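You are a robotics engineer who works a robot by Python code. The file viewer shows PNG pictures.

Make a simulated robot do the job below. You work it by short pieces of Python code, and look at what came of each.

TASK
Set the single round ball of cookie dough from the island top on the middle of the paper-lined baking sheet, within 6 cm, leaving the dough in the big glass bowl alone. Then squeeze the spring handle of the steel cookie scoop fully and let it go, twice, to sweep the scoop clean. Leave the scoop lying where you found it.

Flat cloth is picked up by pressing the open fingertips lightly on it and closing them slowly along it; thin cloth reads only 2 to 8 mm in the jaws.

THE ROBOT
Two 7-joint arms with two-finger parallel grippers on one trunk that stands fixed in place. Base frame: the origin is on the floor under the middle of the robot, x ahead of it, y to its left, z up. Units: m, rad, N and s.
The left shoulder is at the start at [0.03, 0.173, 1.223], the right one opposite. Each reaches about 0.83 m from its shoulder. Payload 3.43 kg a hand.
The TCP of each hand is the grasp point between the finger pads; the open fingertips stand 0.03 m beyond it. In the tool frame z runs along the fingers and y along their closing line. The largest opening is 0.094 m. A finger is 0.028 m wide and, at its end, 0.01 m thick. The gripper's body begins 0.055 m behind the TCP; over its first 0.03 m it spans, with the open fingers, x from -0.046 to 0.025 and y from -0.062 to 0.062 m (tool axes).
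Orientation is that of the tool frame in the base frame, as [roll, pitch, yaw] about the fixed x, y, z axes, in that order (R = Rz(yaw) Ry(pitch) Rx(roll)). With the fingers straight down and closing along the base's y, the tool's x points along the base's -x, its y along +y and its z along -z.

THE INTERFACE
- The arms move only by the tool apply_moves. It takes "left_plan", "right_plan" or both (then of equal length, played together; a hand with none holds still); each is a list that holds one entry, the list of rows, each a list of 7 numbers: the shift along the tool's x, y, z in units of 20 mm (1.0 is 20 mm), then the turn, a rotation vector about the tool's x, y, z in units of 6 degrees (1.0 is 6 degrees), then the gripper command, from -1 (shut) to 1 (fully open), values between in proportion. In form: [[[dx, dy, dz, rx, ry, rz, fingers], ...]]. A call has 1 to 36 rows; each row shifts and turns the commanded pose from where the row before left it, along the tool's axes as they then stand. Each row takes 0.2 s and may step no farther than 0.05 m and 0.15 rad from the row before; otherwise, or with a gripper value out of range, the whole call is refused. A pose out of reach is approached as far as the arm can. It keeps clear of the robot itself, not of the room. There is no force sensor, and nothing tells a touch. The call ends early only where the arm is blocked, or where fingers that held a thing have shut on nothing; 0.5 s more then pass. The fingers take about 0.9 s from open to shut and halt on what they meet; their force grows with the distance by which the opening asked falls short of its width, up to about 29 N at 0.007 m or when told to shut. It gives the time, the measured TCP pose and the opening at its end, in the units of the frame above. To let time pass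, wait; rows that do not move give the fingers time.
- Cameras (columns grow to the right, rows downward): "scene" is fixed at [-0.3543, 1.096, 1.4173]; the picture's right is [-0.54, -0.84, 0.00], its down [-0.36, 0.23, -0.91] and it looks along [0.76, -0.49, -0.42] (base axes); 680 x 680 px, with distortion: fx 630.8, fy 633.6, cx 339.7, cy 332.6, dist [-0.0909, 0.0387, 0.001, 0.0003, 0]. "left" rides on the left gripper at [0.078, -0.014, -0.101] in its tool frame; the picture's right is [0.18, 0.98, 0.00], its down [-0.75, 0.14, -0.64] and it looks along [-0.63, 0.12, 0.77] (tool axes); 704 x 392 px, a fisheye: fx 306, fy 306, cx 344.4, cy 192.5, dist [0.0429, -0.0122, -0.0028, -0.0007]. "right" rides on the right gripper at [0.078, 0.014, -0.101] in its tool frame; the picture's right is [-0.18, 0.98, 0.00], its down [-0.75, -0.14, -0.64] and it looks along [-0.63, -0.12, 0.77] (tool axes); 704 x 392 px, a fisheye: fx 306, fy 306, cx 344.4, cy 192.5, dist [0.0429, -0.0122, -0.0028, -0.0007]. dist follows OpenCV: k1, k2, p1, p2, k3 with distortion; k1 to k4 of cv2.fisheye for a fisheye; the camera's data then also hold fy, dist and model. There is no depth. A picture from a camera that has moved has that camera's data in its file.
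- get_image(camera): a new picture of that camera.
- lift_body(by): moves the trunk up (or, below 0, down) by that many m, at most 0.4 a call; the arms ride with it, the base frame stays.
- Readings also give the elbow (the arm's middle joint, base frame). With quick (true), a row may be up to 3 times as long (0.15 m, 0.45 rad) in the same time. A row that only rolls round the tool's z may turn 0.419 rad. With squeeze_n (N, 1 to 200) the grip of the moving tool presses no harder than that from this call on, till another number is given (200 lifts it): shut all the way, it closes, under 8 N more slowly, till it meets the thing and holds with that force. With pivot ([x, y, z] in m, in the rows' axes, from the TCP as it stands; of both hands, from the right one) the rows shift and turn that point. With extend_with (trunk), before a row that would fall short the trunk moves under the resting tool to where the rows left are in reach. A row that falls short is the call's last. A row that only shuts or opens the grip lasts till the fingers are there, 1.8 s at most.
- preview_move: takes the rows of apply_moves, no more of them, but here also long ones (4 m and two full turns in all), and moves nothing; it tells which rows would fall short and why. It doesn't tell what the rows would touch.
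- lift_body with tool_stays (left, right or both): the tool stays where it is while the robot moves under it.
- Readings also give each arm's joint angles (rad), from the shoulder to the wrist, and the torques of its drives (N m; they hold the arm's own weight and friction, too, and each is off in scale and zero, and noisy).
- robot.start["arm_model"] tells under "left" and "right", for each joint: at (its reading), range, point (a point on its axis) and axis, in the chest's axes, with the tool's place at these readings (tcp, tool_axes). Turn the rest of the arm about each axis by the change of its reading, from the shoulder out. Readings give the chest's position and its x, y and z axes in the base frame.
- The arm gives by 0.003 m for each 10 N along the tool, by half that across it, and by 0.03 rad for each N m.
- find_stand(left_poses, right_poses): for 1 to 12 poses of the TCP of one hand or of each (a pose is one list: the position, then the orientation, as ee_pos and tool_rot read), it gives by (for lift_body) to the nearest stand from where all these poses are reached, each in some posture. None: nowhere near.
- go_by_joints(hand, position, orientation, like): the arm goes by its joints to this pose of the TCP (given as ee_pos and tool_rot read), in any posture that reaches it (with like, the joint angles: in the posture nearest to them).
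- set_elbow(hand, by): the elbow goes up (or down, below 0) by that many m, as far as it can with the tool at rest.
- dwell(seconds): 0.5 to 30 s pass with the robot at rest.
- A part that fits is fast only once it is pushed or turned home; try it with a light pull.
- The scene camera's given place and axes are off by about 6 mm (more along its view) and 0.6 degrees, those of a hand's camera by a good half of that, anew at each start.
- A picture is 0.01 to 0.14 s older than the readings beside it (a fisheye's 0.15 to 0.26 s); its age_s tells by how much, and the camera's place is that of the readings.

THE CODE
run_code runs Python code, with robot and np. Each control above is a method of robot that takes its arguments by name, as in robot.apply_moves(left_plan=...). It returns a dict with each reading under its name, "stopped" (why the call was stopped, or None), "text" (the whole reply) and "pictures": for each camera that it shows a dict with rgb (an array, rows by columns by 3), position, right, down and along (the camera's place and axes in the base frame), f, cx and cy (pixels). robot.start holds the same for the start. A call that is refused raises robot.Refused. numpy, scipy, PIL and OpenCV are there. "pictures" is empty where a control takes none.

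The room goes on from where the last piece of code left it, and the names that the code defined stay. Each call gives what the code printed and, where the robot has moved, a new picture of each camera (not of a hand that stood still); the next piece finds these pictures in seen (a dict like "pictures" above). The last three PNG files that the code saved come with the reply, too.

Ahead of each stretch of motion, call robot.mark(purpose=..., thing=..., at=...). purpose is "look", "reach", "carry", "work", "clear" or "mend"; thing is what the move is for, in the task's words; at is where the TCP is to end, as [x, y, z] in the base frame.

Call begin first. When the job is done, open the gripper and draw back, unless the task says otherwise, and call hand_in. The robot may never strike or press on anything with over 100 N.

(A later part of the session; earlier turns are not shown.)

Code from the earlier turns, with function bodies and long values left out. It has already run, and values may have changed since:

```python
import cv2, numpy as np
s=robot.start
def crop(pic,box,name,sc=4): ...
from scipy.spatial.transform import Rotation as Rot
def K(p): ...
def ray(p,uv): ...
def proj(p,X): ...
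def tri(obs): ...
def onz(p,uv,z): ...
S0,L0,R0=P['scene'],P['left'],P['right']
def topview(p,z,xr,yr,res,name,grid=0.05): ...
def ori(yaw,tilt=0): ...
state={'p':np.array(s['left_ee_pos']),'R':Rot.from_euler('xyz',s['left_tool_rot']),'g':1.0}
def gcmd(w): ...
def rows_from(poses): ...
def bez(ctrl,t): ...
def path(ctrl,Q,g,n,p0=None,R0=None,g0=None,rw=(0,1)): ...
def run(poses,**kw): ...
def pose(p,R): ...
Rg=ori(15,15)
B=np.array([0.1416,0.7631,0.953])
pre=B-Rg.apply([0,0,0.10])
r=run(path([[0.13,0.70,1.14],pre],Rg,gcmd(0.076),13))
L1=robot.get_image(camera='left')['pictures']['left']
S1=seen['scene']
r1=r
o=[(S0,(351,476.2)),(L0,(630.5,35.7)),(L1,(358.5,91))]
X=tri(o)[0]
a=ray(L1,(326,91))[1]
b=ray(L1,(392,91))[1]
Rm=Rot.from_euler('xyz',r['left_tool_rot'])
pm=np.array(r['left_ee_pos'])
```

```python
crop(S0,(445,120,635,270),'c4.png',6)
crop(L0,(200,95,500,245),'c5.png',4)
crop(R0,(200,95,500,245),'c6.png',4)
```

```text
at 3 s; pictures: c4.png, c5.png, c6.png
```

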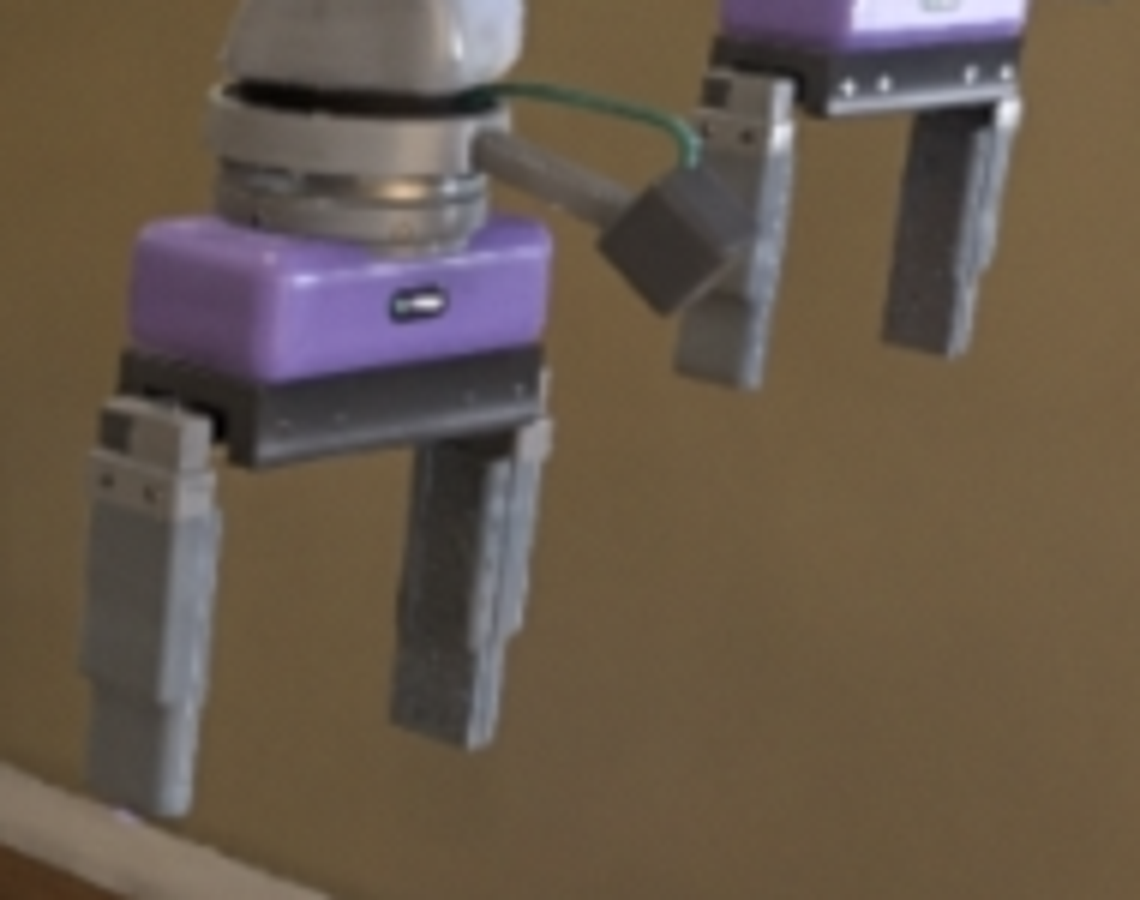

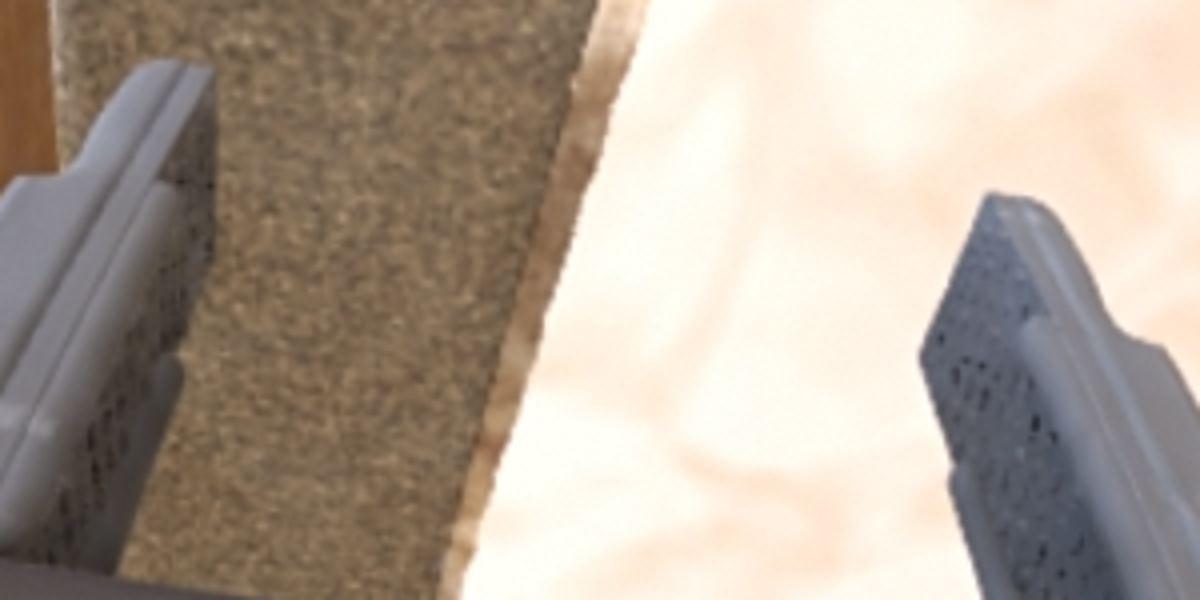

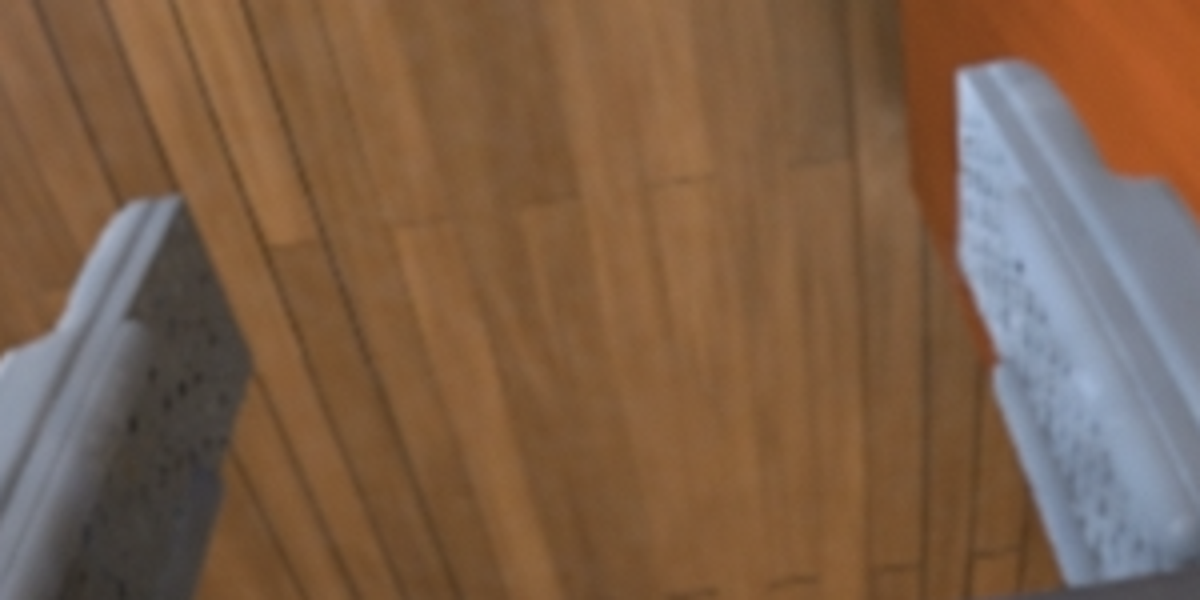

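```python
from scipy.optimize import least_squares
def cc(x0,y0,sc): return lambda u,v:(x0+u/sc-0.5,y0+v/sc-0.5)
def adj(p,x):
    Rc=np.stack([p['right'],p['down'],p['along']],1);q=dict(p)
    q['position']=p['position']+Rc@x[:3];Rn=Rc@Rot.from_rotvec(x[3:6]).as_matrix()
    q['right'],q['down'],q['along']=Rn.T;return q
views={'S':(S0,0),'L0':(L0,1),'L1':(L1,1),'R0':(R0,2)}
sp=cc(95,470,5);lp=cc(460,45,5);ss=cc(90,260,3);l0=cc(352,0,4);r0=cc(530,0,4);l1s=cc(0,40,4);l1b=cc(280,0,6);sb=cc(310,410,5)
pts={
'ball':({'S':sb(205,331),'L0':l0(1114,143),'L1':l1b(470,546)},1.2),
'chip':({'S':sb(133,391),'L1':l1b(596,470)},1),
'pnl':({'S':ss(238,622),'L0':l0(1167,597)},0.7),
'pnr':({'L0':l0(146,94),'L1':l1s(143,173)},0.7),
'pfr':({'S':ss(826,97),'R0':r0(259,599),'L1':l1s(355,770)},0.8),
'cr1':({'S':ss(644,108),'R0':r0(368,686)},0.7),
'cr2':({'S':ss(614,96),'R0':r0(357,735)},0.7),
'cr3':({'S':ss(610,108),'R0':r0(391,693)},0.7),
'm1':({'S':sp(1079,326),'L1':lp(503,237)},0.5),
'm2':({'S':sp(805,96),'L1':lp(130,657)},0.5),
'm3':({'S':sp(367,151),'L1':lp(300,868)},0.5),
'm4':({'S':sp(105,461),'L1':lp(676,811)},0.5),
'm5':({'S':sp(343,775),'L1':lp(989,548)},0.5),
'm6':({'S':sp(892,689),'L1':lp(992,218)},0.5),
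'cap':({'L0':l0(1335,669),'L1':lp(350,1028)},1),
}
def tp(r,h='left'): return np.array(r[h+'_ee_pos']),Rot.from_euler('xyz',r[h+'_tool_rot']),r[h+'_width']
s0f=cc(445,120,6);s1f=cc(310,360,6);l1f=cc(220,95,5);l0f=cc(200,95,4)
# fingertip inner corners: (view, toolpose, sx, sy, uv)
fing=[('S',tp(s),-1,-1,s0f(389,722)),('S',tp(s),1,-1,s0f(469,752)),('S',tp(s),1,1,s0f(190,813)),
('S',tp(s,'right'),-1,-1,s0f(881,342)),('S',tp(s,'right'),1,-1,s0f(948,359)),('S',tp(s,'right'),1,1,s0f(762,389)),
('S',tp(r1),-1,-1,s1f(434,272)),('S',tp(r1),1,-1,s1f(535,349)),('S',tp(r1),1,1,s1f(266,533)),
('L1',tp(r1),1,-1,l1f(261,94)),('L1',tp(r1),1,1,l1f(1054,221)),('L1',tp(r1),-1,1,l1f(974,438)),
('L0',tp(s),1,-1,l0f(215,68)),('L0',tp(s),1,1,l0f(988,191)),('L0',tp(s),-1,1,l0f(919,358)),('L0',tp(s),-1,-1,l0f(216,250)),
('R0',tp(s,'right'),1,-1,l0f(181,194)),('R0',tp(s,'right'),1,1,l0f(956,70)),('R0',tp(s,'right'),-1,-1,l0f(252,360)),('R0',tp(s,'right'),-1,1,l0f(957,255))]
def solve(verbose=True):
    names=list(pts)
    X0=np.concatenate([tri([(views[v][0],uv) for v,uv in pts[n][0].items()])[0] for n in names])
    def res(x,vb=False):
        C={v:adj(p,x[6*i:6*i+6]) for v,(p,i) in views.items()};out=[]
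        hw,tz,dy=x[18:21]
        for k,n in enumerate(names):
            X=x[21+3*k:24+3*k];e=[(proj(C[v],X)[0]-uv) for v,uv in pts[n][0].items()]
            if vb: print(n,X,np.round(np.ravel(e),1))
            out+=list(np.ravel(e)/pts[n][1])
        for v,(p,R,w),sx,sy,uv in fing:
            e=proj(C[v],p+R.apply([sx*hw,sy*(w/2+dy),tz]))[0]-uv
            if vb: print(v,sx,sy,np.round(e,1),end='; ')
            out+=list(e/1.0)
        for i,k in enumerate((1,0.6,0.6)):
            out+=list(x[6*i:6*i+3]/(k*np.array([0.004,0.004,0.007])))+list(x[6*i+3:6*i+6]/(k*0.007))
        out+=[(hw-0.0135)/0.001,(tz-0.03)/0.002,dy/0.001]
        return np.array(out)
    x0=np.concatenate([np.zeros(18),[0.0135,0.03,0],X0])
    so=least_squares(res,x0,loss='soft_l1',x_scale=0.005)
    res(so.x,verbose);print();print(so.x[:18].reshape(3,6),so.x[18:21],so.cost)
    return so.x,{n:so.x[21+3*k:24+3*k] for k,n in enumerate(names)}
xs,W=solve()
```

```text
ball [0.1422 0.7698 0.9417] [-0.7  0.3  0.5 -0.7 -0.5  0.1]
chip [0.137  0.7854 0.9241] [ 4.9  6.9 -0.   2.4]
pnl [0.2857 0.9462 0.9322] [-0.1 -0.1 -0.  -0.1]
pnr [0.2412 0.4615 0.9384] [ 0.  0. -0. -0.]
pfr [0.6187 0.4276 0.9424] [-0.3  0.2  0.2  0.1 -0.5 -0.3]
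cr1 [0.6835 0.5319 0.9353] [-0.1 -0.2 -0.1 -0.2]
cr2 [0.7144 0.5385 0.9353] [-0.2 -0.3 -0.2 -0.3]
cr3 [0.6911 0.5532 0.9362] [0.1 0.3 0.2 0.3]
m1 [0.0526 0.8742 0.9729] [-0.1 -0.1  0.  -0.1]
m2 [0.1448 0.8904 0.973 ] [-0.1 -0.1  0.  -0.1]
m3 [0.1764 0.9783 0.9732] [-0. -0.  0. -0.]
m4 [0.1158 1.0498 0.9735] [ 0.   0.1 -0.   0.1]
m5 [0.0239 1.0334 0.973 ] [ 0.1  0.1 -0.1  0.2]
m6 [-0.0079  0.9457  0.9731] [ 0.1  0.1 -0.   0.2]
cap [0.2767 1.1562 0.9329] [ 0.4  0.2 -0.2 -0.3]
S -1 -1 [-0.2  0.5]; S 1 -1 [-0.6  0. ]; S 1 1 [-0.5  0.2]; S -1 -1 [0.8 0.4]; S 1 -1 [0.8 0.1]; S 1 1 [ 0.3 -0. ]; S -1 -1 [-0.7 -1.1]; S 1 -1 [-0.3 -0.5]; S 1 1 [ 0.  -2.2]; L1 1 -1 [0.  0.5]; L1 1 1 [-1.2 -0.1]; L1 -1 1 [-1.1 -1.1]; L0 1 -1 [ 0.3 -0.3]; L0 1 1 [ 2.  -0.5]; L0 -1 1 [ 1.8 -0.6]; L0 -1 -1 [-0.3  1.4]; R0 1 -1 [0.2 0.4]; R0 1 1 [-0.2 -0.6]; R0 -1 -1 [-0.   0.1]; R0 -1 1 [ 0.2 -0. ]; 
[[ 0.0019  0.0033 -0.0095 -0.0062 -0.0091 -0.005 ]
 [-0.0017 -0.0006  0.0012  0.0013 -0.0073  0.0084]
 [ 0.0014 -0.0021 -0.0021  0.0013  0.0009 -0.0033]] [0.0135 0.0291 0.0008] 28.653320325319946
at 3 s; pictures: none, as the robot has not moved
```

```python
pts.pop('chip');xs,W=solve(False);print(W)
cS=lambda p:adj(p,xs[:6]); cL=lambda p:adj(p,xs[6:12])
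def rect(p,z,xr,yr,res):
    X,Y=np.meshgrid(np.arange(xr[1],xr[0],-res),np.arange(yr[1],yr[0],-res),indexing='ij')
    uv=proj(p,np.stack([X.ravel(),Y.ravel(),np.full(X.size,z)],1)).astype(np.float32)
    g=cv2.cvtColor(p['rgb'],cv2.COLOR_RGB2GRAY).astype(np.float32)
    im=cv2.remap(g,uv[:,0].reshape(X.shape),uv[:,1].reshape(X.shape),cv2.INTER_CUBIC)
    return im
def sweep(a,b,xr,yr,zs=np.arange(0.905,0.95,0.001),s1=1.2,s2=5):
    out=[]
    for z in zs:
        A,Bm=[rect(p,z,xr,yr,0.001) for p in (a,b)]
        A,Bm=[cv2.GaussianBlur(i,(0,0),s1)-cv2.GaussianBlur(i,(0,0),s2) for i in (A,Bm)]
        out.append(np.corrcoef(A.ravel(),Bm.ravel())[0,1])
    k=int(np.argmax(out));return round(zs[k],4),round(out[k],3)
print(sweep(cS(S0),cL(L1),(0.19,0.23),(0.76,0.86)))
print(sweep(cS(S0),cL(L1),(0.13,0.21),(0.62,0.72)))
print(sweep(cL(L0),cL(L1),(0.14,0.21),(0.62,0.72)))
print(sweep(cS(S0),cL(L0),(0.25,0.4),(0.33,0.40)))
print(sweep(cS(S0),cL(L1),(0.09,0.17),(0.795,0.825)))
a=ray(L1,(325,91))[1];b=ray(L1,(391,91))[1];print('dia',2*np.sin(np.arccos(a@b)/2)*np.linalg.norm(W['ball']-cL(L1)['position']))
print('handle end',tri([(cS(S0),sb(275,472)),(cL(L1),l1b(750,255))]))
topview(cS(S0),0.935,(-0.05,0.25),(0.5,0.9),0.0004,'t2.png',0.02);
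topview(cL(L1),0.935,(-0.05,0.25),(0.5,0.9),0.0004,'t1.png',0.02);
cs=[onz(cS(S0),ss(u,v),z) for u,v,z in [(325,615,0.93),(1213,353,0.942),(820,87,0.942),(140,222,0.935)]]
print(cs,np.mean(cs,0))
```

```text
[[ 0.002   0.0043 -0.0083 -0.005  -0.0091 -0.0046]
 [-0.0016 -0.0005  0.001   0.0018 -0.0077  0.0086]
 [ 0.0014 -0.0021 -0.0022  0.0011  0.0009 -0.0031]] [0.0135 0.0292 0.0009] 16.877050235299848
{'ball': array([0.1421, 0.7697, 0.9419]), 'pnl': array([0.2856, 0.9457, 0.9324]), 'pnr': array([0.2409, 0.4614, 0.9386]), 'pfr': array([0.6186, 0.4274, 0.9427]), 'cr1': array([0.6834, 0.5316, 0.9357]), 'cr2': array([0.7142, 0.5382, 0.9357]), 'cr3': array([0.691 , 0.553 , 0.9366]), 'm1': array([0.0525, 0.8741, 0.9731]), 'm2': array([0.1446, 0.8902, 0.9732]), 'm3': array([0.1761, 0.9779, 0.9734]), 'm4': array([0.1156, 1.0492, 0.9737]), 'm5': array([0.0238, 1.033 , 0.9733]), 'm6': array([-0.0079,  0.9455,  0.9734]), 'cap': array([0.2768, 1.1562, 0.9328])}
(np.float64(0.932), np.float64(0.479))
(np.float64(0.93), np.float64(0.778))
(np.float64(0.93), np.float64(0.398))
(np.float64(0.932), np.float64(0.777))
(np.float64(0.931), np.float64(0.332))
dia 0.047682802504691243
handle end (array([0.0941, 0.7804, 0.9388]), [0.0006, 0.0006])
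[array([0.2743, 0.9119, 0.93  ]), array([0.2252, 0.4532, 0.942 ]), array([0.6385, 0.4183, 0.942 ]), array([0.6876, 0.8738, 0.935 ])] [0.4564 0.6643 0.9373]
at 3 s; pictures: t2.png, t1.png
```

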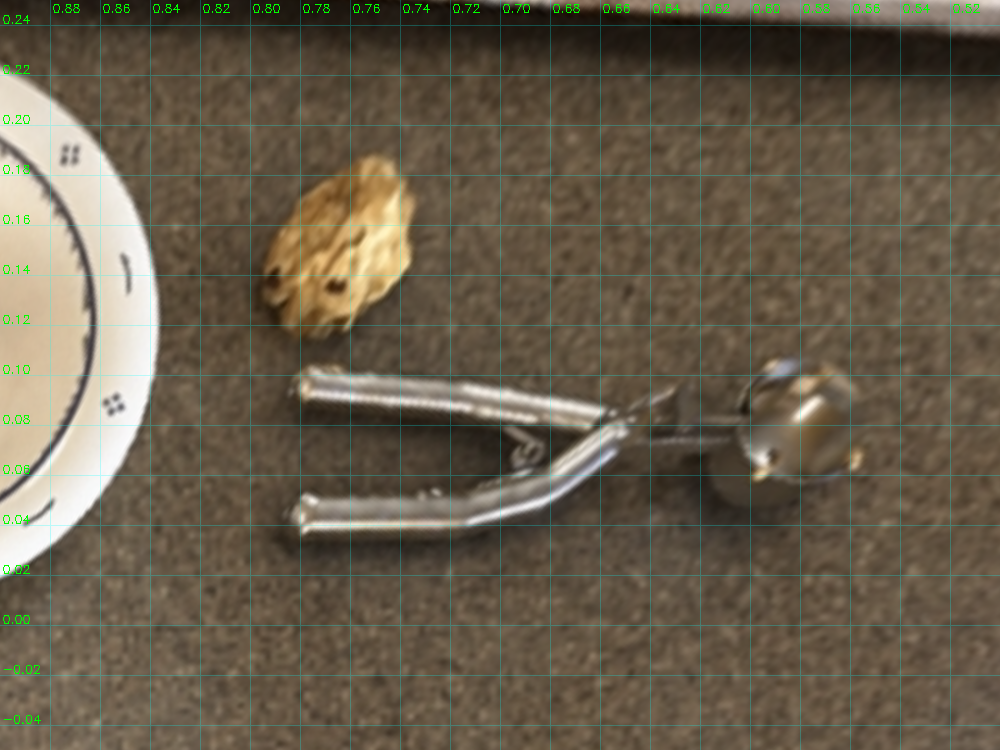

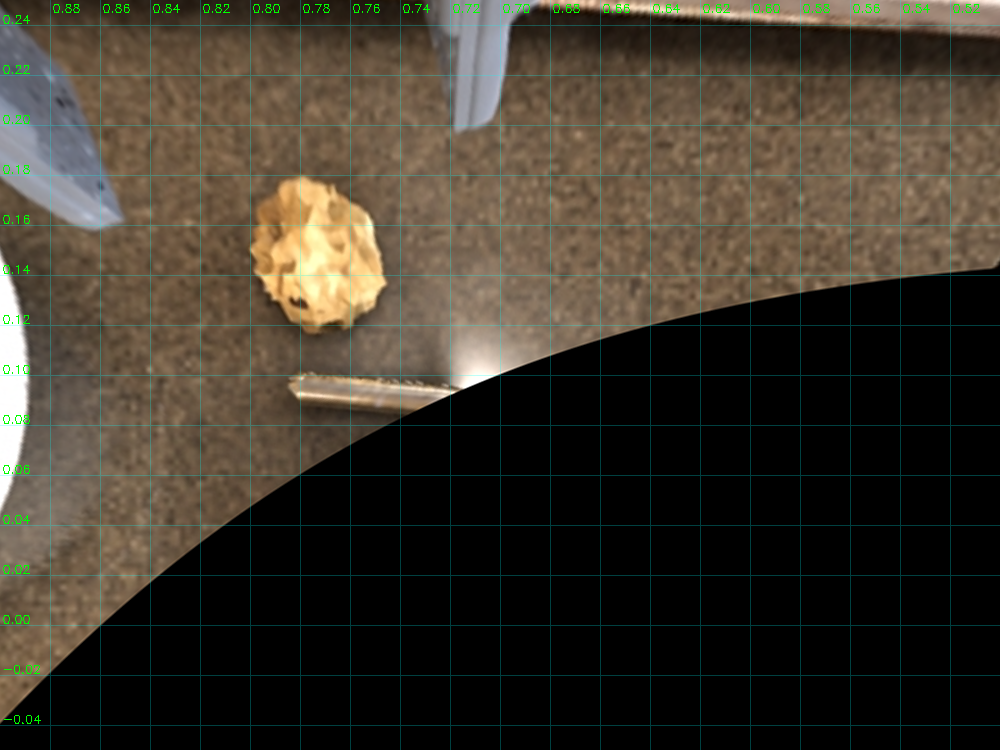

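```python
ZT=0.931
G=np.array([0.1362,0.7682,0.968])
state['p']=np.array(r['left_ee_pos']);state['R']=Rot.from_euler('xyz',r['left_tool_rot'])
robot.mark(purpose='reach',thing='ball of cookie dough',at=list(map(float,G)))
pp=path([G-Rg.apply([0,0,0.04]),G],Rg,state['g'],7)
pp+=[(G,Rg,state['g']),(G,Rg,-1.0)]
r=run(pp,squeeze_n=6)
```

```text
time: 8.7
left_ee_pos: [0.1348, 0.7669, 0.9677]
left_tool_rot: [-3.138, 0.26, -2.888]
left_width: 0.0325
left_joint angles: [1.381, 0.885, -0.216, 0.922, 0.473, 0.955, -1.473]
left_joint torques: [-0.67, -19.07, 0.02, -5.01, 0.24, -0.11, 0.01]
left_elbow: [0.0725, 0.486, 1.2999]
right_ee_pos: [0.4266, 0.0441, 1.1925]
right_tool_rot: [3.141, 0.001, -3.14]
right_width: 0.0944
right_joint angles: [-0.705, 0.634, -0.169, 1.59, -0.216, 1.122, 0.672]
right_joint torques: [-5.06, -13.94, 1.06, -5.47, 0.16, -0.13, -0.12]
right_elbow: [0.1986, -0.1272, 1.4939]
left joints allow a turn about the tool's z of: [1.92, -4.712]
trunk travel left (down, up): [-0.34, 0.07]
chest position: [-0.0002, 0.0004, 1.2224]
chest axes: [[1.0, 0.0, 0.0], [0.0, 1.0, 0.0], [0.0, 0.0, 1.0]]
err [-0.0014 -0.0013 -0.0003] [-0.0038  0.0009 -0.0091]
at 9 s; pictures: scene, left
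```

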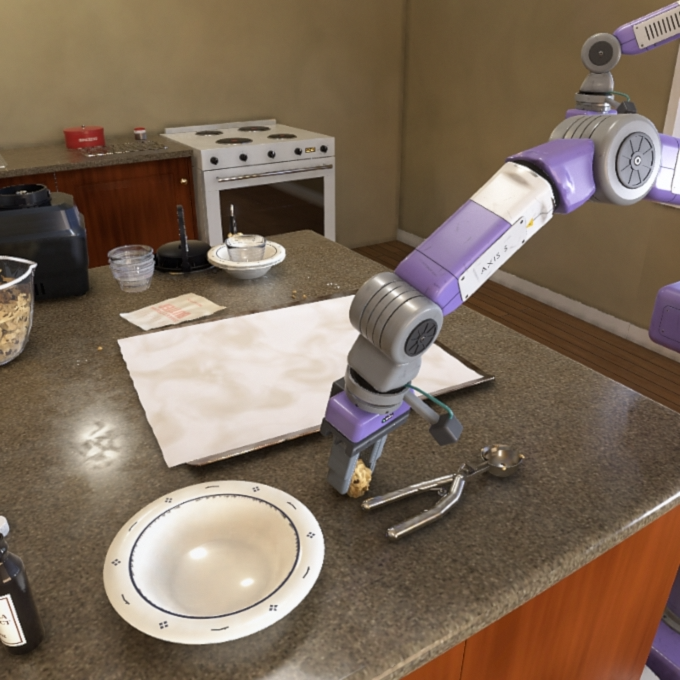

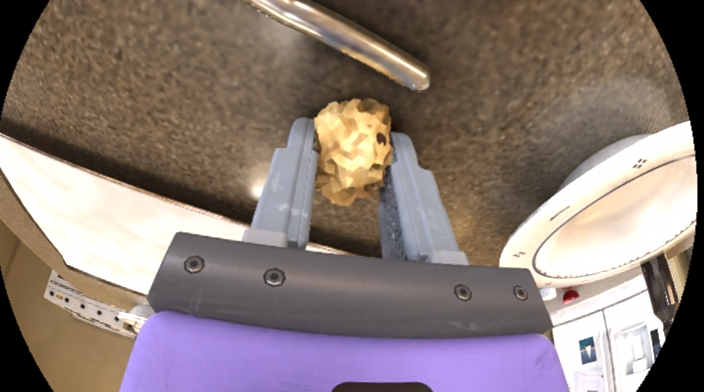

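```python
r2=r;g=robot.get_image(camera='left');L2=g['pictures']['left'];S2=seen['scene'];print(g['text'])
crop(L2,(260,70,450,230),'c1.png',5)
crop(S2,(310,420,410,520),'c2.png',8)
```

```text
taken
at 9 s; pictures: c1.png, c2.png
```

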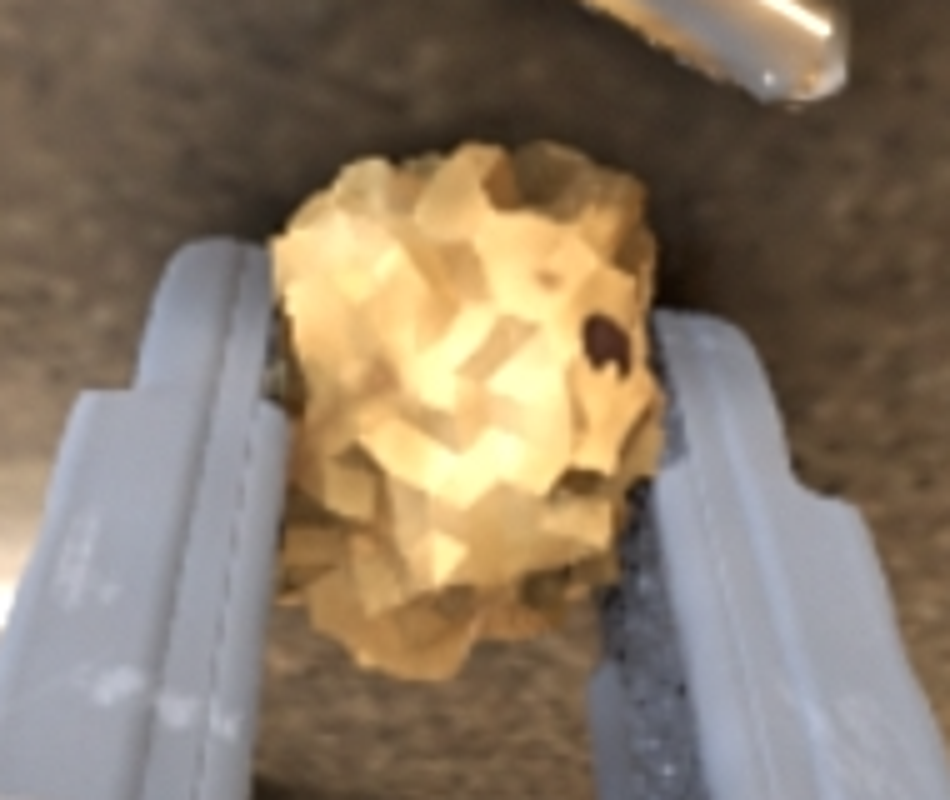

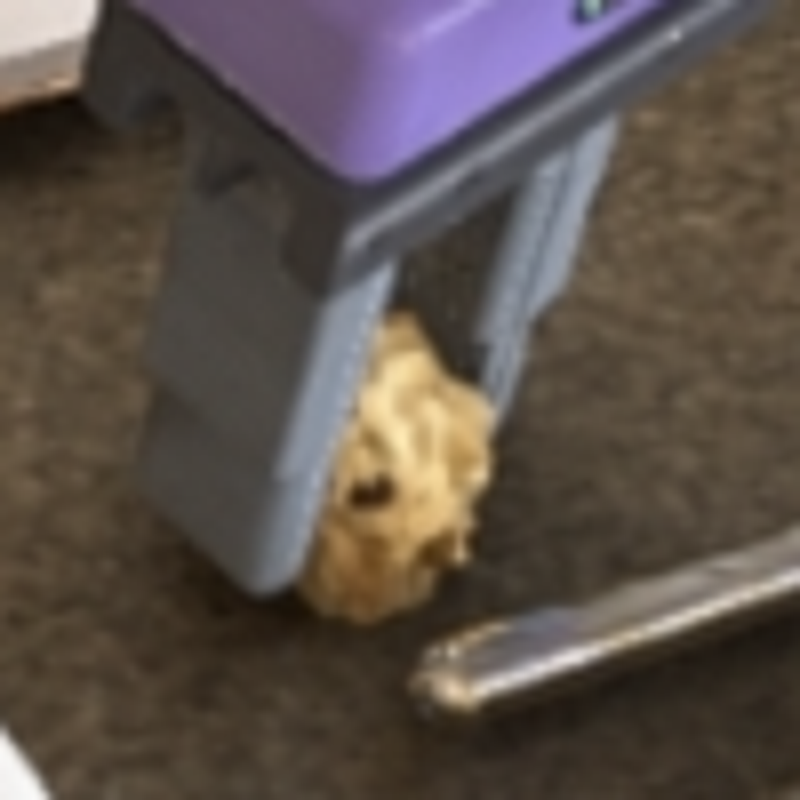

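```python
def blue(p):
    q=dict(p);q['rgb']=np.ascontiguousarray(np.repeat(p['rgb'][:,:,2:3],3,2));return q
for xr,yr in [((0.29,0.40),(0.68,0.85)),((0.27,0.45),(0.47,0.56)),((0.35,0.5),(0.74,0.88))]:
    print(sweep(blue(cS(S0)),blue(cL(L0)),xr,yr,np.arange(0.92,0.955,0.001),3,14))
print('handle end',tri([(cS(S0),sb(275,472)),(cL(L1),l1b(750,255)),(cL(L2),cc(260,70,5)(820,70))]))
print(sweep(cL(L2),cL(L1),(0.13,0.19),(0.64,0.71)),sweep(cL(L2),cS(S0),(0.13,0.19),(0.64,0.71)))
Rp=ori(48,15)
C=np.array([0.453,0.664,0.0])
Tp=C-Rp.apply([0,0,0.025]);Tp[2]=0.9715
print(Tp)
above=Tp+[0,0,0.025]
state['p']=np.array(r['left_ee_pos']);state['R']=Rot.from_euler('xyz',r['left_tool_rot'])
p0=state['p']
pp=path([p0+[0,0,0.08],p0+[0.0,-0.01,0.11],Tp+[0,0,0.11],above],Rp,-1,18,rw=(0.15,0.95))
print(np.array([q for q,_,_ in pp]))
print(robot.preview_move(left_plan=[rows_from(pp+[(Tp,Rp,-1)])])['text'])
```

```text
(np.float64(0.934), np.float64(0.982))
(np.float64(0.935), np.float64(0.975))
(np.float64(0.934), np.float64(0.667))
handle end (array([0.0931, 0.7809, 0.9395]), [0.0009, 0.001, 0.0012])
(np.float64(0.923), np.float64(0.661)) (np.float64(0.932), np.float64(0.233))
[0.4487 0.6592 0.9715]
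[[0.1348 0.7669 0.9746]
 [0.135  0.7667 0.9842]
 [0.1359 0.7661 0.996 ]
 [0.1385 0.7647 1.0089]
 [0.1444 0.762  1.022 ]
 [0.1555 0.7574 1.0345]
 [0.1736 0.7505 1.0453]
 [0.1995 0.7411 1.0538]
 [0.2329 0.7295 1.0592]
 [0.2718 0.7163 1.0612]
 [0.3132 0.7026 1.0595]
 [0.3531 0.6896 1.0544]
 [0.3879 0.6784 1.0463]
 [0.4149 0.6698 1.036 ]
 [0.4332 0.664  1.0247]
 [0.4435 0.6608 1.0135]
 [0.4478 0.6595 1.0037]
 [0.4487 0.6592 0.9965]]
every row is in reach
at 9 s; pictures: scene
```

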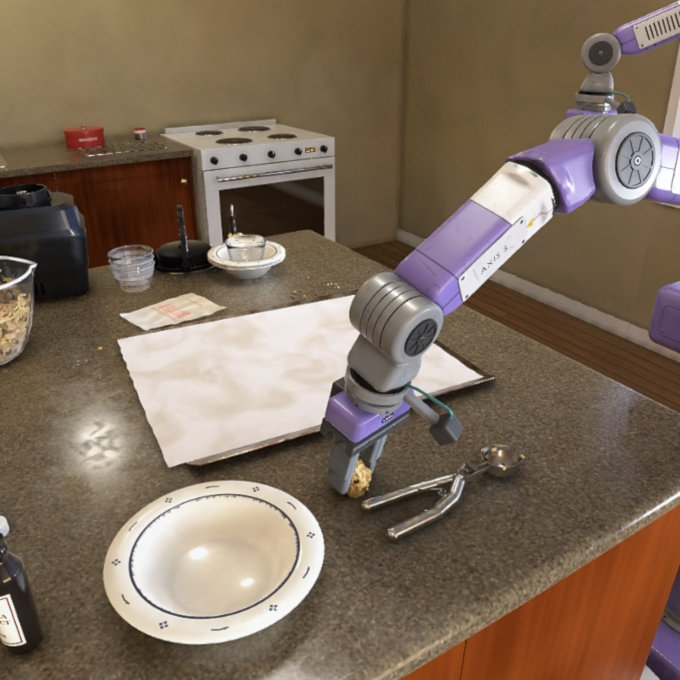

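```python
pp=path([p0+[0,0,0.08],p0+[0.0,-0.01,0.12],Tp+[0,0,0.12],Tp+[0,0,0.04],Tp],Rp,-1,23,rw=(0.15,0.85))
print(max(np.linalg.norm(x[:3]) for x in rows_from(pp))*0.02)
robot.mark(purpose='carry',thing='ball of cookie dough',at=list(map(float,Tp)))
r=run(pp,squeeze_n=4)
```

```text
0.03766874871355055
time: 13.6
left_ee_pos: [0.4499, 0.6614, 0.972]
left_tool_rot: [3.139, 0.262, -2.297]
left_width: 0.0319
left_joint angles: [0.649, 1.03, -0.517, 0.855, 0.288, 0.789, -0.147]
left_joint torques: [-4.31, -18.03, -0.87, -4.8, 0.07, -0.38, 0.01]
left_elbow: [0.2504, 0.3996, 1.2907]
right_ee_pos: [0.4265, 0.044, 1.1925]
right_tool_rot: [3.141, 0.001, -3.14]
right_width: 0.0944
right_joint angles: [-0.705, 0.634, -0.169, 1.59, -0.216, 1.122, 0.672]
right_joint torques: [-5.2, -14.06, 1.16, -5.5, 0.17, -0.14, -0.13]
right_elbow: [0.1986, -0.1272, 1.4939]
left joints allow a turn about the tool's z of: [3.142, -3.491]
trunk travel left (down, up): [-0.34, 0.07]
chest position: [-0.0003, 0.0002, 1.2225]
chest axes: [[1.0, 0.0, 0.0001], [0.0, 1.0, 0.0001], [-0.0001, -0.0001, 1.0]]
err [0.0012 0.0022 0.0005] [0.0018 0.0017 0.0075]
at 14 s; pictures: scene, left
```

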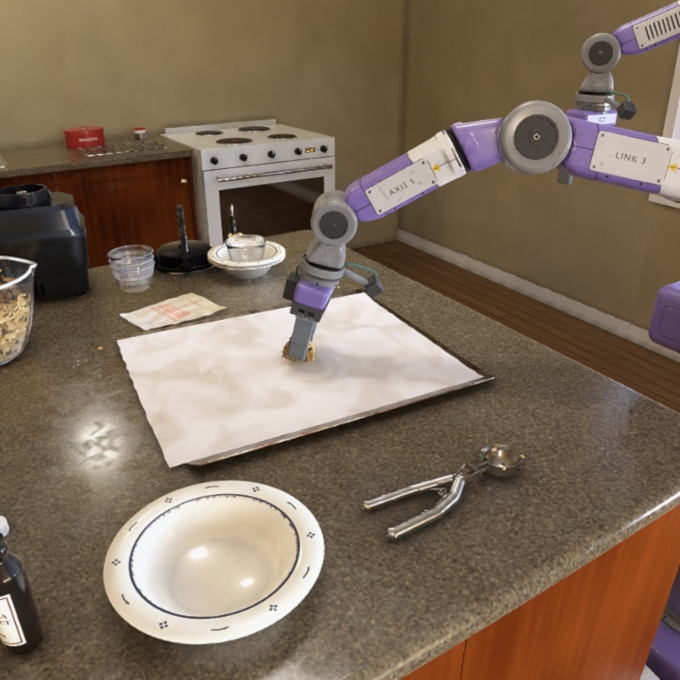

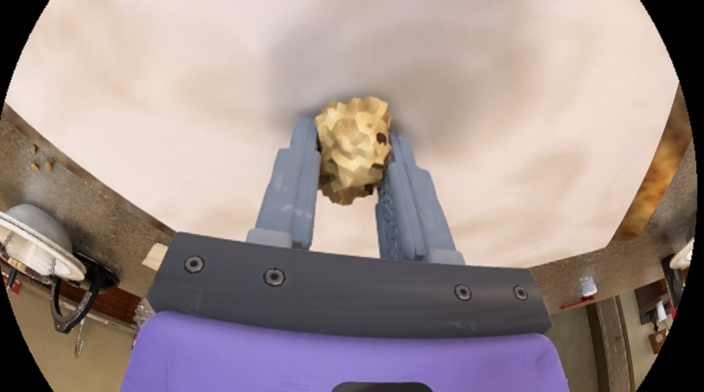

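```python
r3=r;L3=seen['left'];S3=seen['scene']
def sync(r): state['p']=np.array(r['left_ee_pos']);state['R']=Rot.from_euler('xyz',r['left_tool_rot'])
sync(r)
p0=state['p'].copy();Rq=state['R']
up=p0+np.array([-0.012,-0.008,0.07])
Rs=ori(88,0);preS=np.array([0.067,0.757,1.025])
g1=gcmd(0.072)
pp=[(p0,Rq,g1)]+path([p0+[-0.003,-0.003,0.035],up],Rq,g1,5,g0=g1)
p2=path([up+[-0.06,0,0.045],preS+[0.03,-0.01,0.075],preS],Rs,gcmd(0.088),17,p0=up,R0=Rq,g0=g1,rw=(0,0.9))
print(robot.preview_move(left_plan=[rows_from(pp+p2+[(np.array([0.067,0.765,0.963]),Rs,0)])])['text'],max(np.linalg.norm(x[:3]) for x in rows_from(pp+p2))*0.02)
robot.mark(purpose='clear',thing='ball of cookie dough',at=list(map(float,up)))
r=run(pp,squeeze_n=200)
S4=r['pictures'].get('scene')
print(list(r['pictures']))
```

```text
every row is in reach 0.04193098009445432
time: 15.8
left_ee_pos: [0.437, 0.6533, 1.0421]
left_tool_rot: [3.139, 0.264, -2.297]
left_width: 0.0719
left_joint angles: [0.574, 0.843, -0.546, 1.014, 0.248, 0.82, -0.152]
left_joint torques: [-4.02, -16.74, -0.92, -5.69, 0.04, -0.31, -0.01]
left_elbow: [0.2388, 0.3845, 1.3488]
right_ee_pos: [0.4266, 0.0442, 1.1924]
right_tool_rot: [3.141, 0.001, -3.14]
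right_width: 0.0944
right_joint angles: [-0.705, 0.635, -0.169, 1.59, -0.216, 1.122, 0.672]
right_joint torques: [-5.1, -14.18, 1.1, -5.39, 0.18, -0.11, -0.13]
right_elbow: [0.1986, -0.1272, 1.4939]
left joints allow a turn about the tool's z of: [3.316, -3.491]
trunk travel left (down, up): [-0.34, 0.07]
chest position: [-0.0002, 0.0004, 1.2225]
chest axes: [[1.0, 0.0, 0.0], [0.0, 1.0, 0.0], [0.0, 0.0, 1.0]]
err [-0.0009 -0.0001  0.0001] [ 0.0015 -0.0013  0.    ]
[]
at 16 s; pictures: scene, left
```

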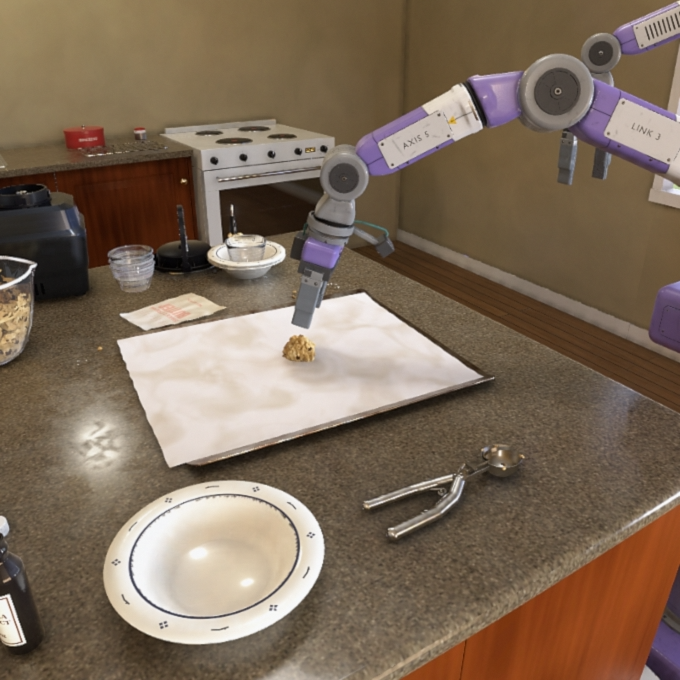

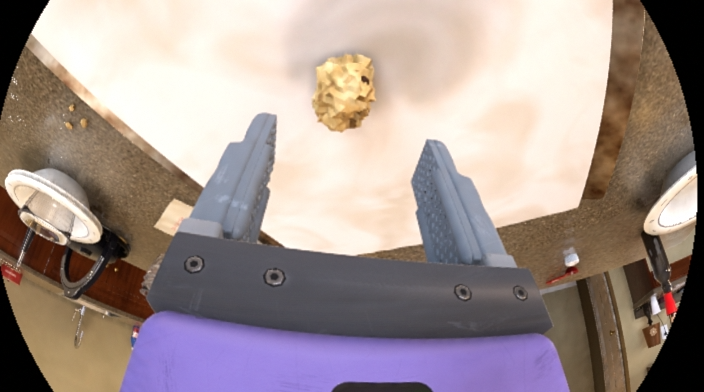

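```python
r4=r;L4=seen['left'];S4=seen['scene']
print('ball',tri([(cS(S4),(299,349)),(cL(L4),(344,92))]))
sync(r)
p2=path([up+[-0.06,0,0.035],preS+[0.03,-0.01,0.075],preS],Rs,gcmd(0.088),17,rw=(0,0.9))
robot.mark(purpose='reach',thing='spring handle of the steel cookie scoop',at=list(map(float,preS)))
r=run(p2)
```

```text
ball (array([0.4522, 0.6682, 0.9496]), [0.001, 0.001])
time: 19.7
left_ee_pos: [0.068, 0.7595, 1.025]
left_tool_rot: [-3.14, -0.001, -1.605]
left_width: 0.0893
left_joint angles: [1.236, 0.829, -0.613, 0.92, 0.494, 1.155, -0.19]
left_joint torques: [-0.41, -17.8, -1.95, -5.12, 0.0, -0.04, 0.01]
left_elbow: [0.094, 0.4763, 1.3205]
right_ee_pos: [0.4266, 0.0441, 1.1925]
right_tool_rot: [3.141, 0.001, -3.14]
right_width: 0.0944
right_joint angles: [-0.705, 0.634, -0.169, 1.59, -0.216, 1.122, 0.672]
right_joint torques: [-5.05, -14.03, 1.08, -5.51, 0.18, -0.13, -0.14]
right_elbow: [0.1986, -0.1272, 1.4939]
left joints allow a turn about the tool's z of: [3.142, -3.316]
trunk travel left (down, up): [-0.34, 0.07]
chest position: [-0.0002, 0.0003, 1.2225]
chest axes: [[1.0, 0.0, 0.0], [0.0, 1.0, 0.0001], [0.0, -0.0001, 1.0]]
err [0.001  0.0025 0.    ] [-0.0011 -0.0016  0.0007]
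at 20 s; pictures: scene, left
```

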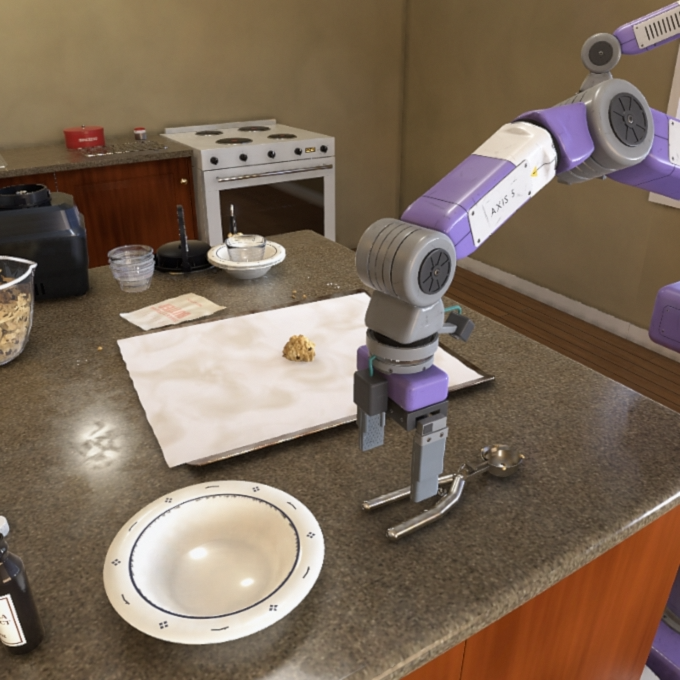

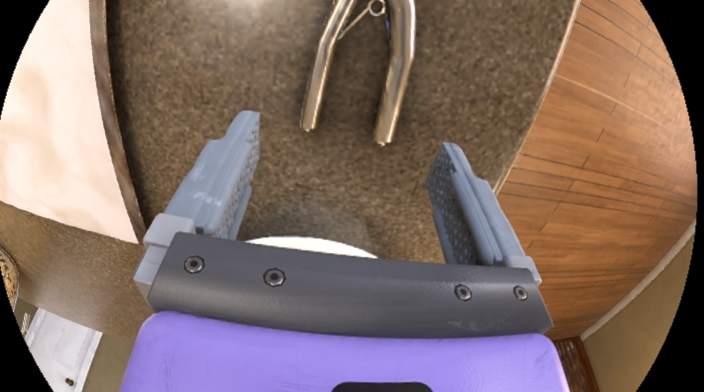

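```python
r5=r;L5=robot.get_image(camera='left')['pictures']['left'];S5=seen['scene']
crop(L5,(240,0,470,200),'c1.png',5)
crop(S5,(345,400,535,550),'c2.png',6)
topview(cL(L5),0.94,(0.0,0.14),(0.64,0.82),0.0002,'t1.png',0.01);
print(sweep(cL(L5),cS(S0),(0.0,0.10),(0.79,0.82)),sweep(cL(L5),cS(S4),(0.115,0.2),(0.73,0.8)),sweep(cL(L5),cL(L1),(0.11,0.2),(0.715,0.742)),sweep(cL(L5),cL(L2),(0.11,0.145),(0.705,0.735)),sweep(cL(L5),cS(S4),(-0.05,0.02),(0.7,0.8)))
```

```text
(np.float64(0.933), np.float64(0.533)) (np.float64(0.933), np.float64(0.437)) (np.float64(0.943), np.float64(0.613)) (np.float64(0.934), np.float64(0.523)) (np.float64(0.933), np.float64(0.499))
at 20 s; pictures: c1.png, c2.png, t1.png
```

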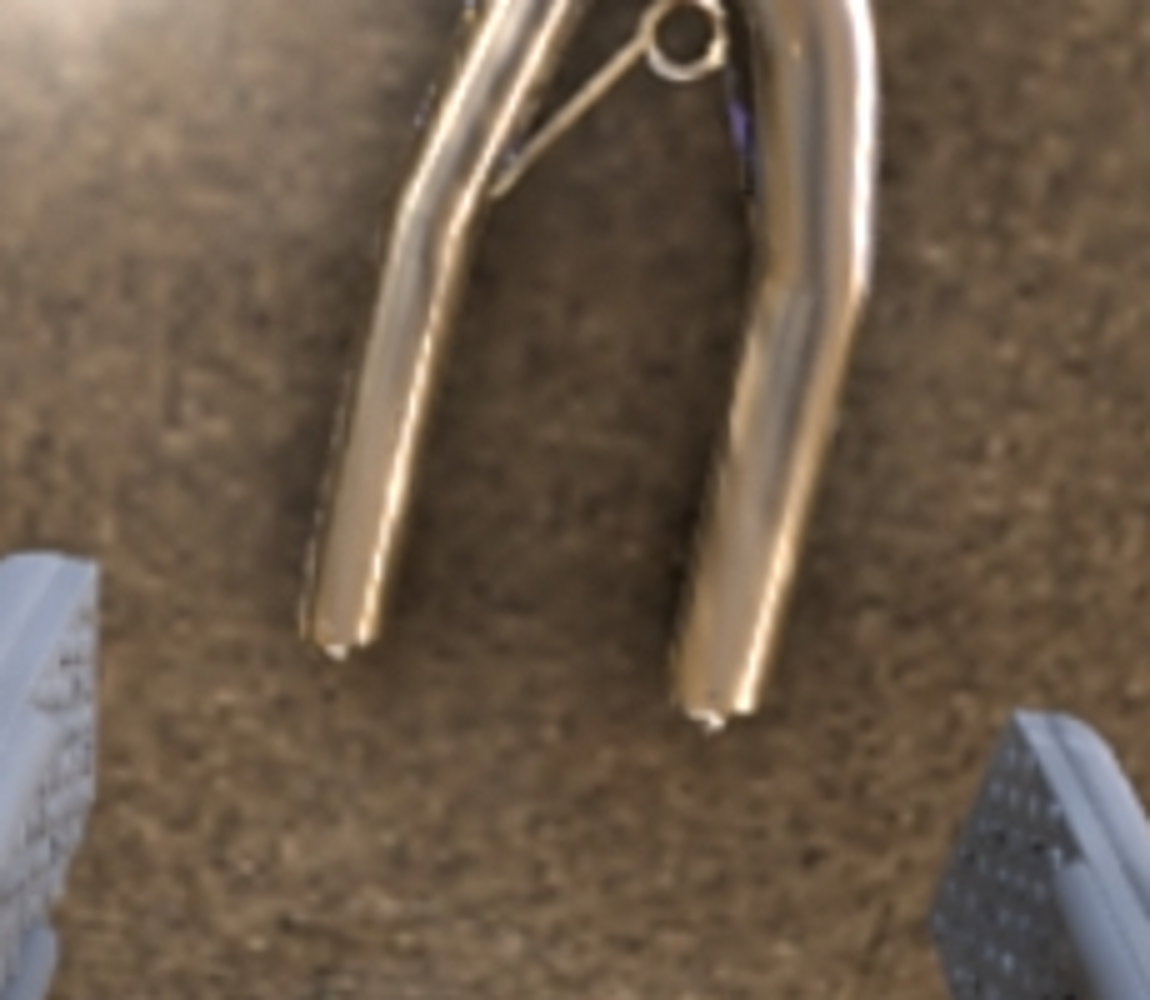

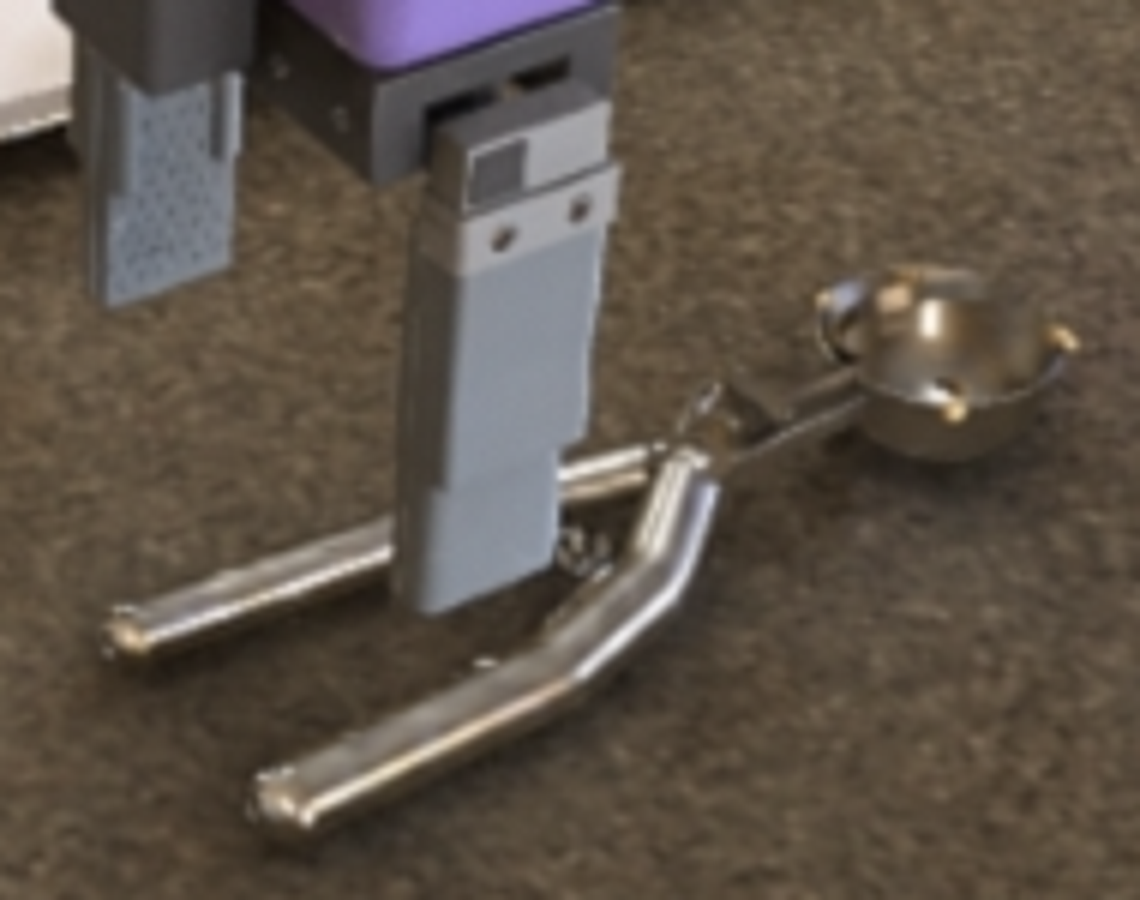

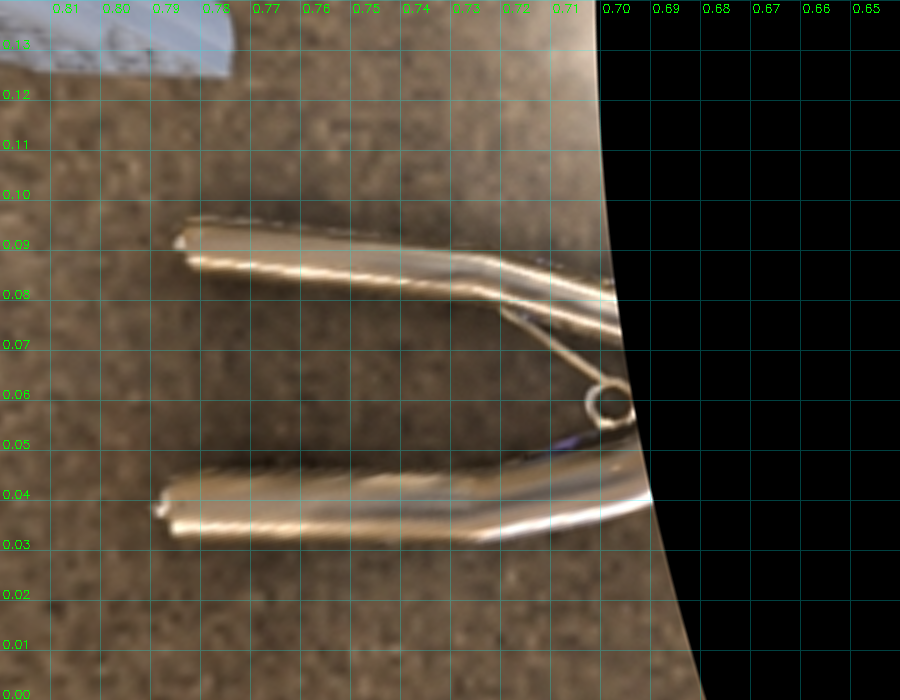

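```python
l5=cc(240,0,5);s5=cc(345,400,6)
views['L5']=(L5,1);views['L2']=(L2,1)
pts['e1']=({'S':s5(112,637),'L5':l5(337,652),'L1':l1b(768,272),'L2':cc(260,70,5)(832,85)},1.0)
pts['e2']=({'S':s5(268,805),'L5':l5(712,722)},1.0)
pts['coil']=({'S':sb(658,408),'L5':l5(684,37)},1.0)
pts['bend2']=({'S':sb(643,508),'L5':l5(812,290)},2.0)
pts['bend1']=({'S':sb(510,398),'L5':l5(432,222)},2.0)
pts['m1'][0]['L2']=(639.3,163.0)
fing+=[('S',tp(r5),-1,-1,s5(106,309)),('S',tp(r5),1,-1,s5(231,265)),('L5',tp(r5),1,-1,l5(98,564)),('L5',tp(r5),1,1,l5(1013,711)),('L5',tp(r5),-1,1,l5(931,920)),('L5',tp(r5),-1,-1,l5(95,798))]
xs,W=solve(True)
print(sweep(cL(L5),cS(S0),(0.0,0.10),(0.79,0.82)),sweep(cL(L5),cS(S4),(0.115,0.2),(0.73,0.8)),sweep(cL(L5),cL(L2),(0.11,0.145),(0.705,0.735)),sweep(cL(L5),cS(S4),(-0.05,0.02),(0.7,0.8)),sweep(cS(S0),cL(L1),(0.13,0.21),(0.62,0.72)),sweep(cL(L2),cL(L1),(0.13,0.19),(0.64,0.71)))
```

```text
ball [0.1408 0.7691 0.9418] [-0.1  0.3 -0.  -0.7 -0.1  0.4]
pnl [0.2841 0.9453 0.9317] [-0.1 -0.1 -0.  -0.1]
pnr [0.2387 0.4608 0.9388] [-0. -0.  0.  0.]
pfr [0.6176 0.4265 0.9409] [-0.1  0.4 -0.1 -0.1 -0.2  0.6]
cr1 [0.6824 0.531  0.934 ] [-0.1 -0.2 -0.1 -0.2]
cr2 [0.7133 0.5376 0.9339] [-0.2 -0.3 -0.2 -0.3]
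cr3 [0.6901 0.5524 0.9348] [0.2 0.3 0.2 0.3]
m1 [0.0514 0.874  0.9727] [ 0.2  0.3  0.4 -0.4 -0.4  0.4]
m2 [0.1441 0.8898 0.9722] [-0.  -0.1  0.  -0. ]
m3 [0.1758 0.9773 0.9721] [ 0.  0. -0.  0.]
m4 [0.1152 1.0487 0.9727] [ 0.   0.1 -0.   0.1]
m5 [0.0233 1.0326 0.973 ] [ 0.1  0.1 -0.   0.1]
m6 [-0.0086  0.9454  0.9734] [ 0.2  0.1 -0.1  0.2]
cap [0.2758 1.1545 0.9313] [ 0.  0. -0. -0.]
e1 [0.0925 0.7829 0.939 ] [ 0.2 -0.5 -0.7 -0.7  1.7 -0.2  0.  -0. ]
e2 [0.0391 0.7862 0.9409] [-0.2 -0.1  0.1 -0.1]
coil [0.0602 0.6965 0.9436] [ 0.5  0.  -0.2  0.1]
bend2 [0.0391 0.7233 0.9425] [-2.9 -0.2  0.8 -0.6]
bend1 [0.0851 0.7225 0.941 ] [-1.3 -0.3  0.5 -0.3]
S -1 -1 [-0.2  0.3]; S 1 -1 [-0.4 -0.1]; S 1 1 [-0.5 -0. ]; S -1 -1 [0.7 0.5]; S 1 -1 [0.8 0.2]; S 1 1 [0.3 0. ]; S -1 -1 [-1.  -1.5]; S 1 -1 [-0.4 -0.8]; S 1 1 [-0.4 -2.3]; L1 1 -1 [0.8 1.3]; L1 1 1 [-0.8  0.6]; L1 -1 1 [-0.7 -0.2]; L0 1 -1 [1.2 0.5]; L0 1 1 [2.2 0. ]; L0 -1 1 [2.1 0.3]; L0 -1 -1 [0.6 2.6]; R0 1 -1 [0.1 0.1]; R0 1 1 [-0.1 -0.7]; R0 -1 -1 [-0.   0.1]; R0 -1 1 [0.3 0.4]; S -1 -1 [-0.1 -0. ]; S 1 -1 [-0.5  0.1]; L5 1 -1 [-3.5 -4. ]; L5 1 1 [-0.3 -4.1]; L5 -1 1 [-0.9 -3. ]; L5 -1 -1 [-3.5 -2.6]; 
[[ 0.0006  0.0044 -0.0072 -0.0062 -0.0072 -0.0072]
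 [-0.0018  0.0001  0.0005  0.0097 -0.0086  0.0098]
 [ 0.0017 -0.0022 -0.0022  0.0022 -0.001  -0.0054]] [0.0136 0.0296 0.001 ] 42.03029297636777
(np.float64(0.931), np.float64(0.653)) (np.float64(0.932), np.float64(0.542)) (np.float64(0.932), np.float64(0.529)) (np.float64(0.932), np.float64(0.535)) (np.float64(0.929), np.float64(0.767)) (np.float64(0.924), np.float64(0.833))
at 20 s; pictures: none, as the robot has not moved
```

```python
sync(r)
Rs=ori(87,0);H=np.array([0.0636,0.7625,0.9635])
robot.mark(purpose='reach',thing='spring handle of the steel cookie scoop',at=list(map(float,H)))
r=run(path([H+[0,0,0.03],H],Rs,gcmd(0.081),7))
```

```text
time: 21.4
left_ee_pos: [0.0636, 0.7616, 0.9618]
left_tool_rot: [3.141, -0.003, -1.623]
left_width: 0.0822
left_joint angles: [1.285, 0.953, -0.572, 0.867, 0.52, 1.079, -0.215]
left_joint torques: [-0.53, -18.62, -1.85, -4.76, 0.03, -0.17, -0.02]
left_elbow: [0.0936, 0.4879, 1.2827]
right_ee_pos: [0.4266, 0.0442, 1.1925]
right_tool_rot: [3.141, 0.001, -3.14]
right_width: 0.0944
right_joint angles: [-0.705, 0.634, -0.169, 1.59, -0.216, 1.122, 0.672]
right_joint torques: [-5.04, -14.21, 1.15, -5.66, 0.15, -0.11, -0.11]
right_elbow: [0.1986, -0.1272, 1.4939]
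left joints allow a turn about the tool's z of: [3.142, -3.316]
trunk travel left (down, up): [-0.34, 0.07]
chest position: [-0.0002, 0.0004, 1.2224]
chest axes: [[1.0, 0.0, 0.0], [0.0, 1.0, 0.0], [0.0, 0.0, 1.0]]
err [ 0.     -0.0009 -0.0017] [-0.003   0.0007  0.0002]
at 21 s; pictures: scene, left
```

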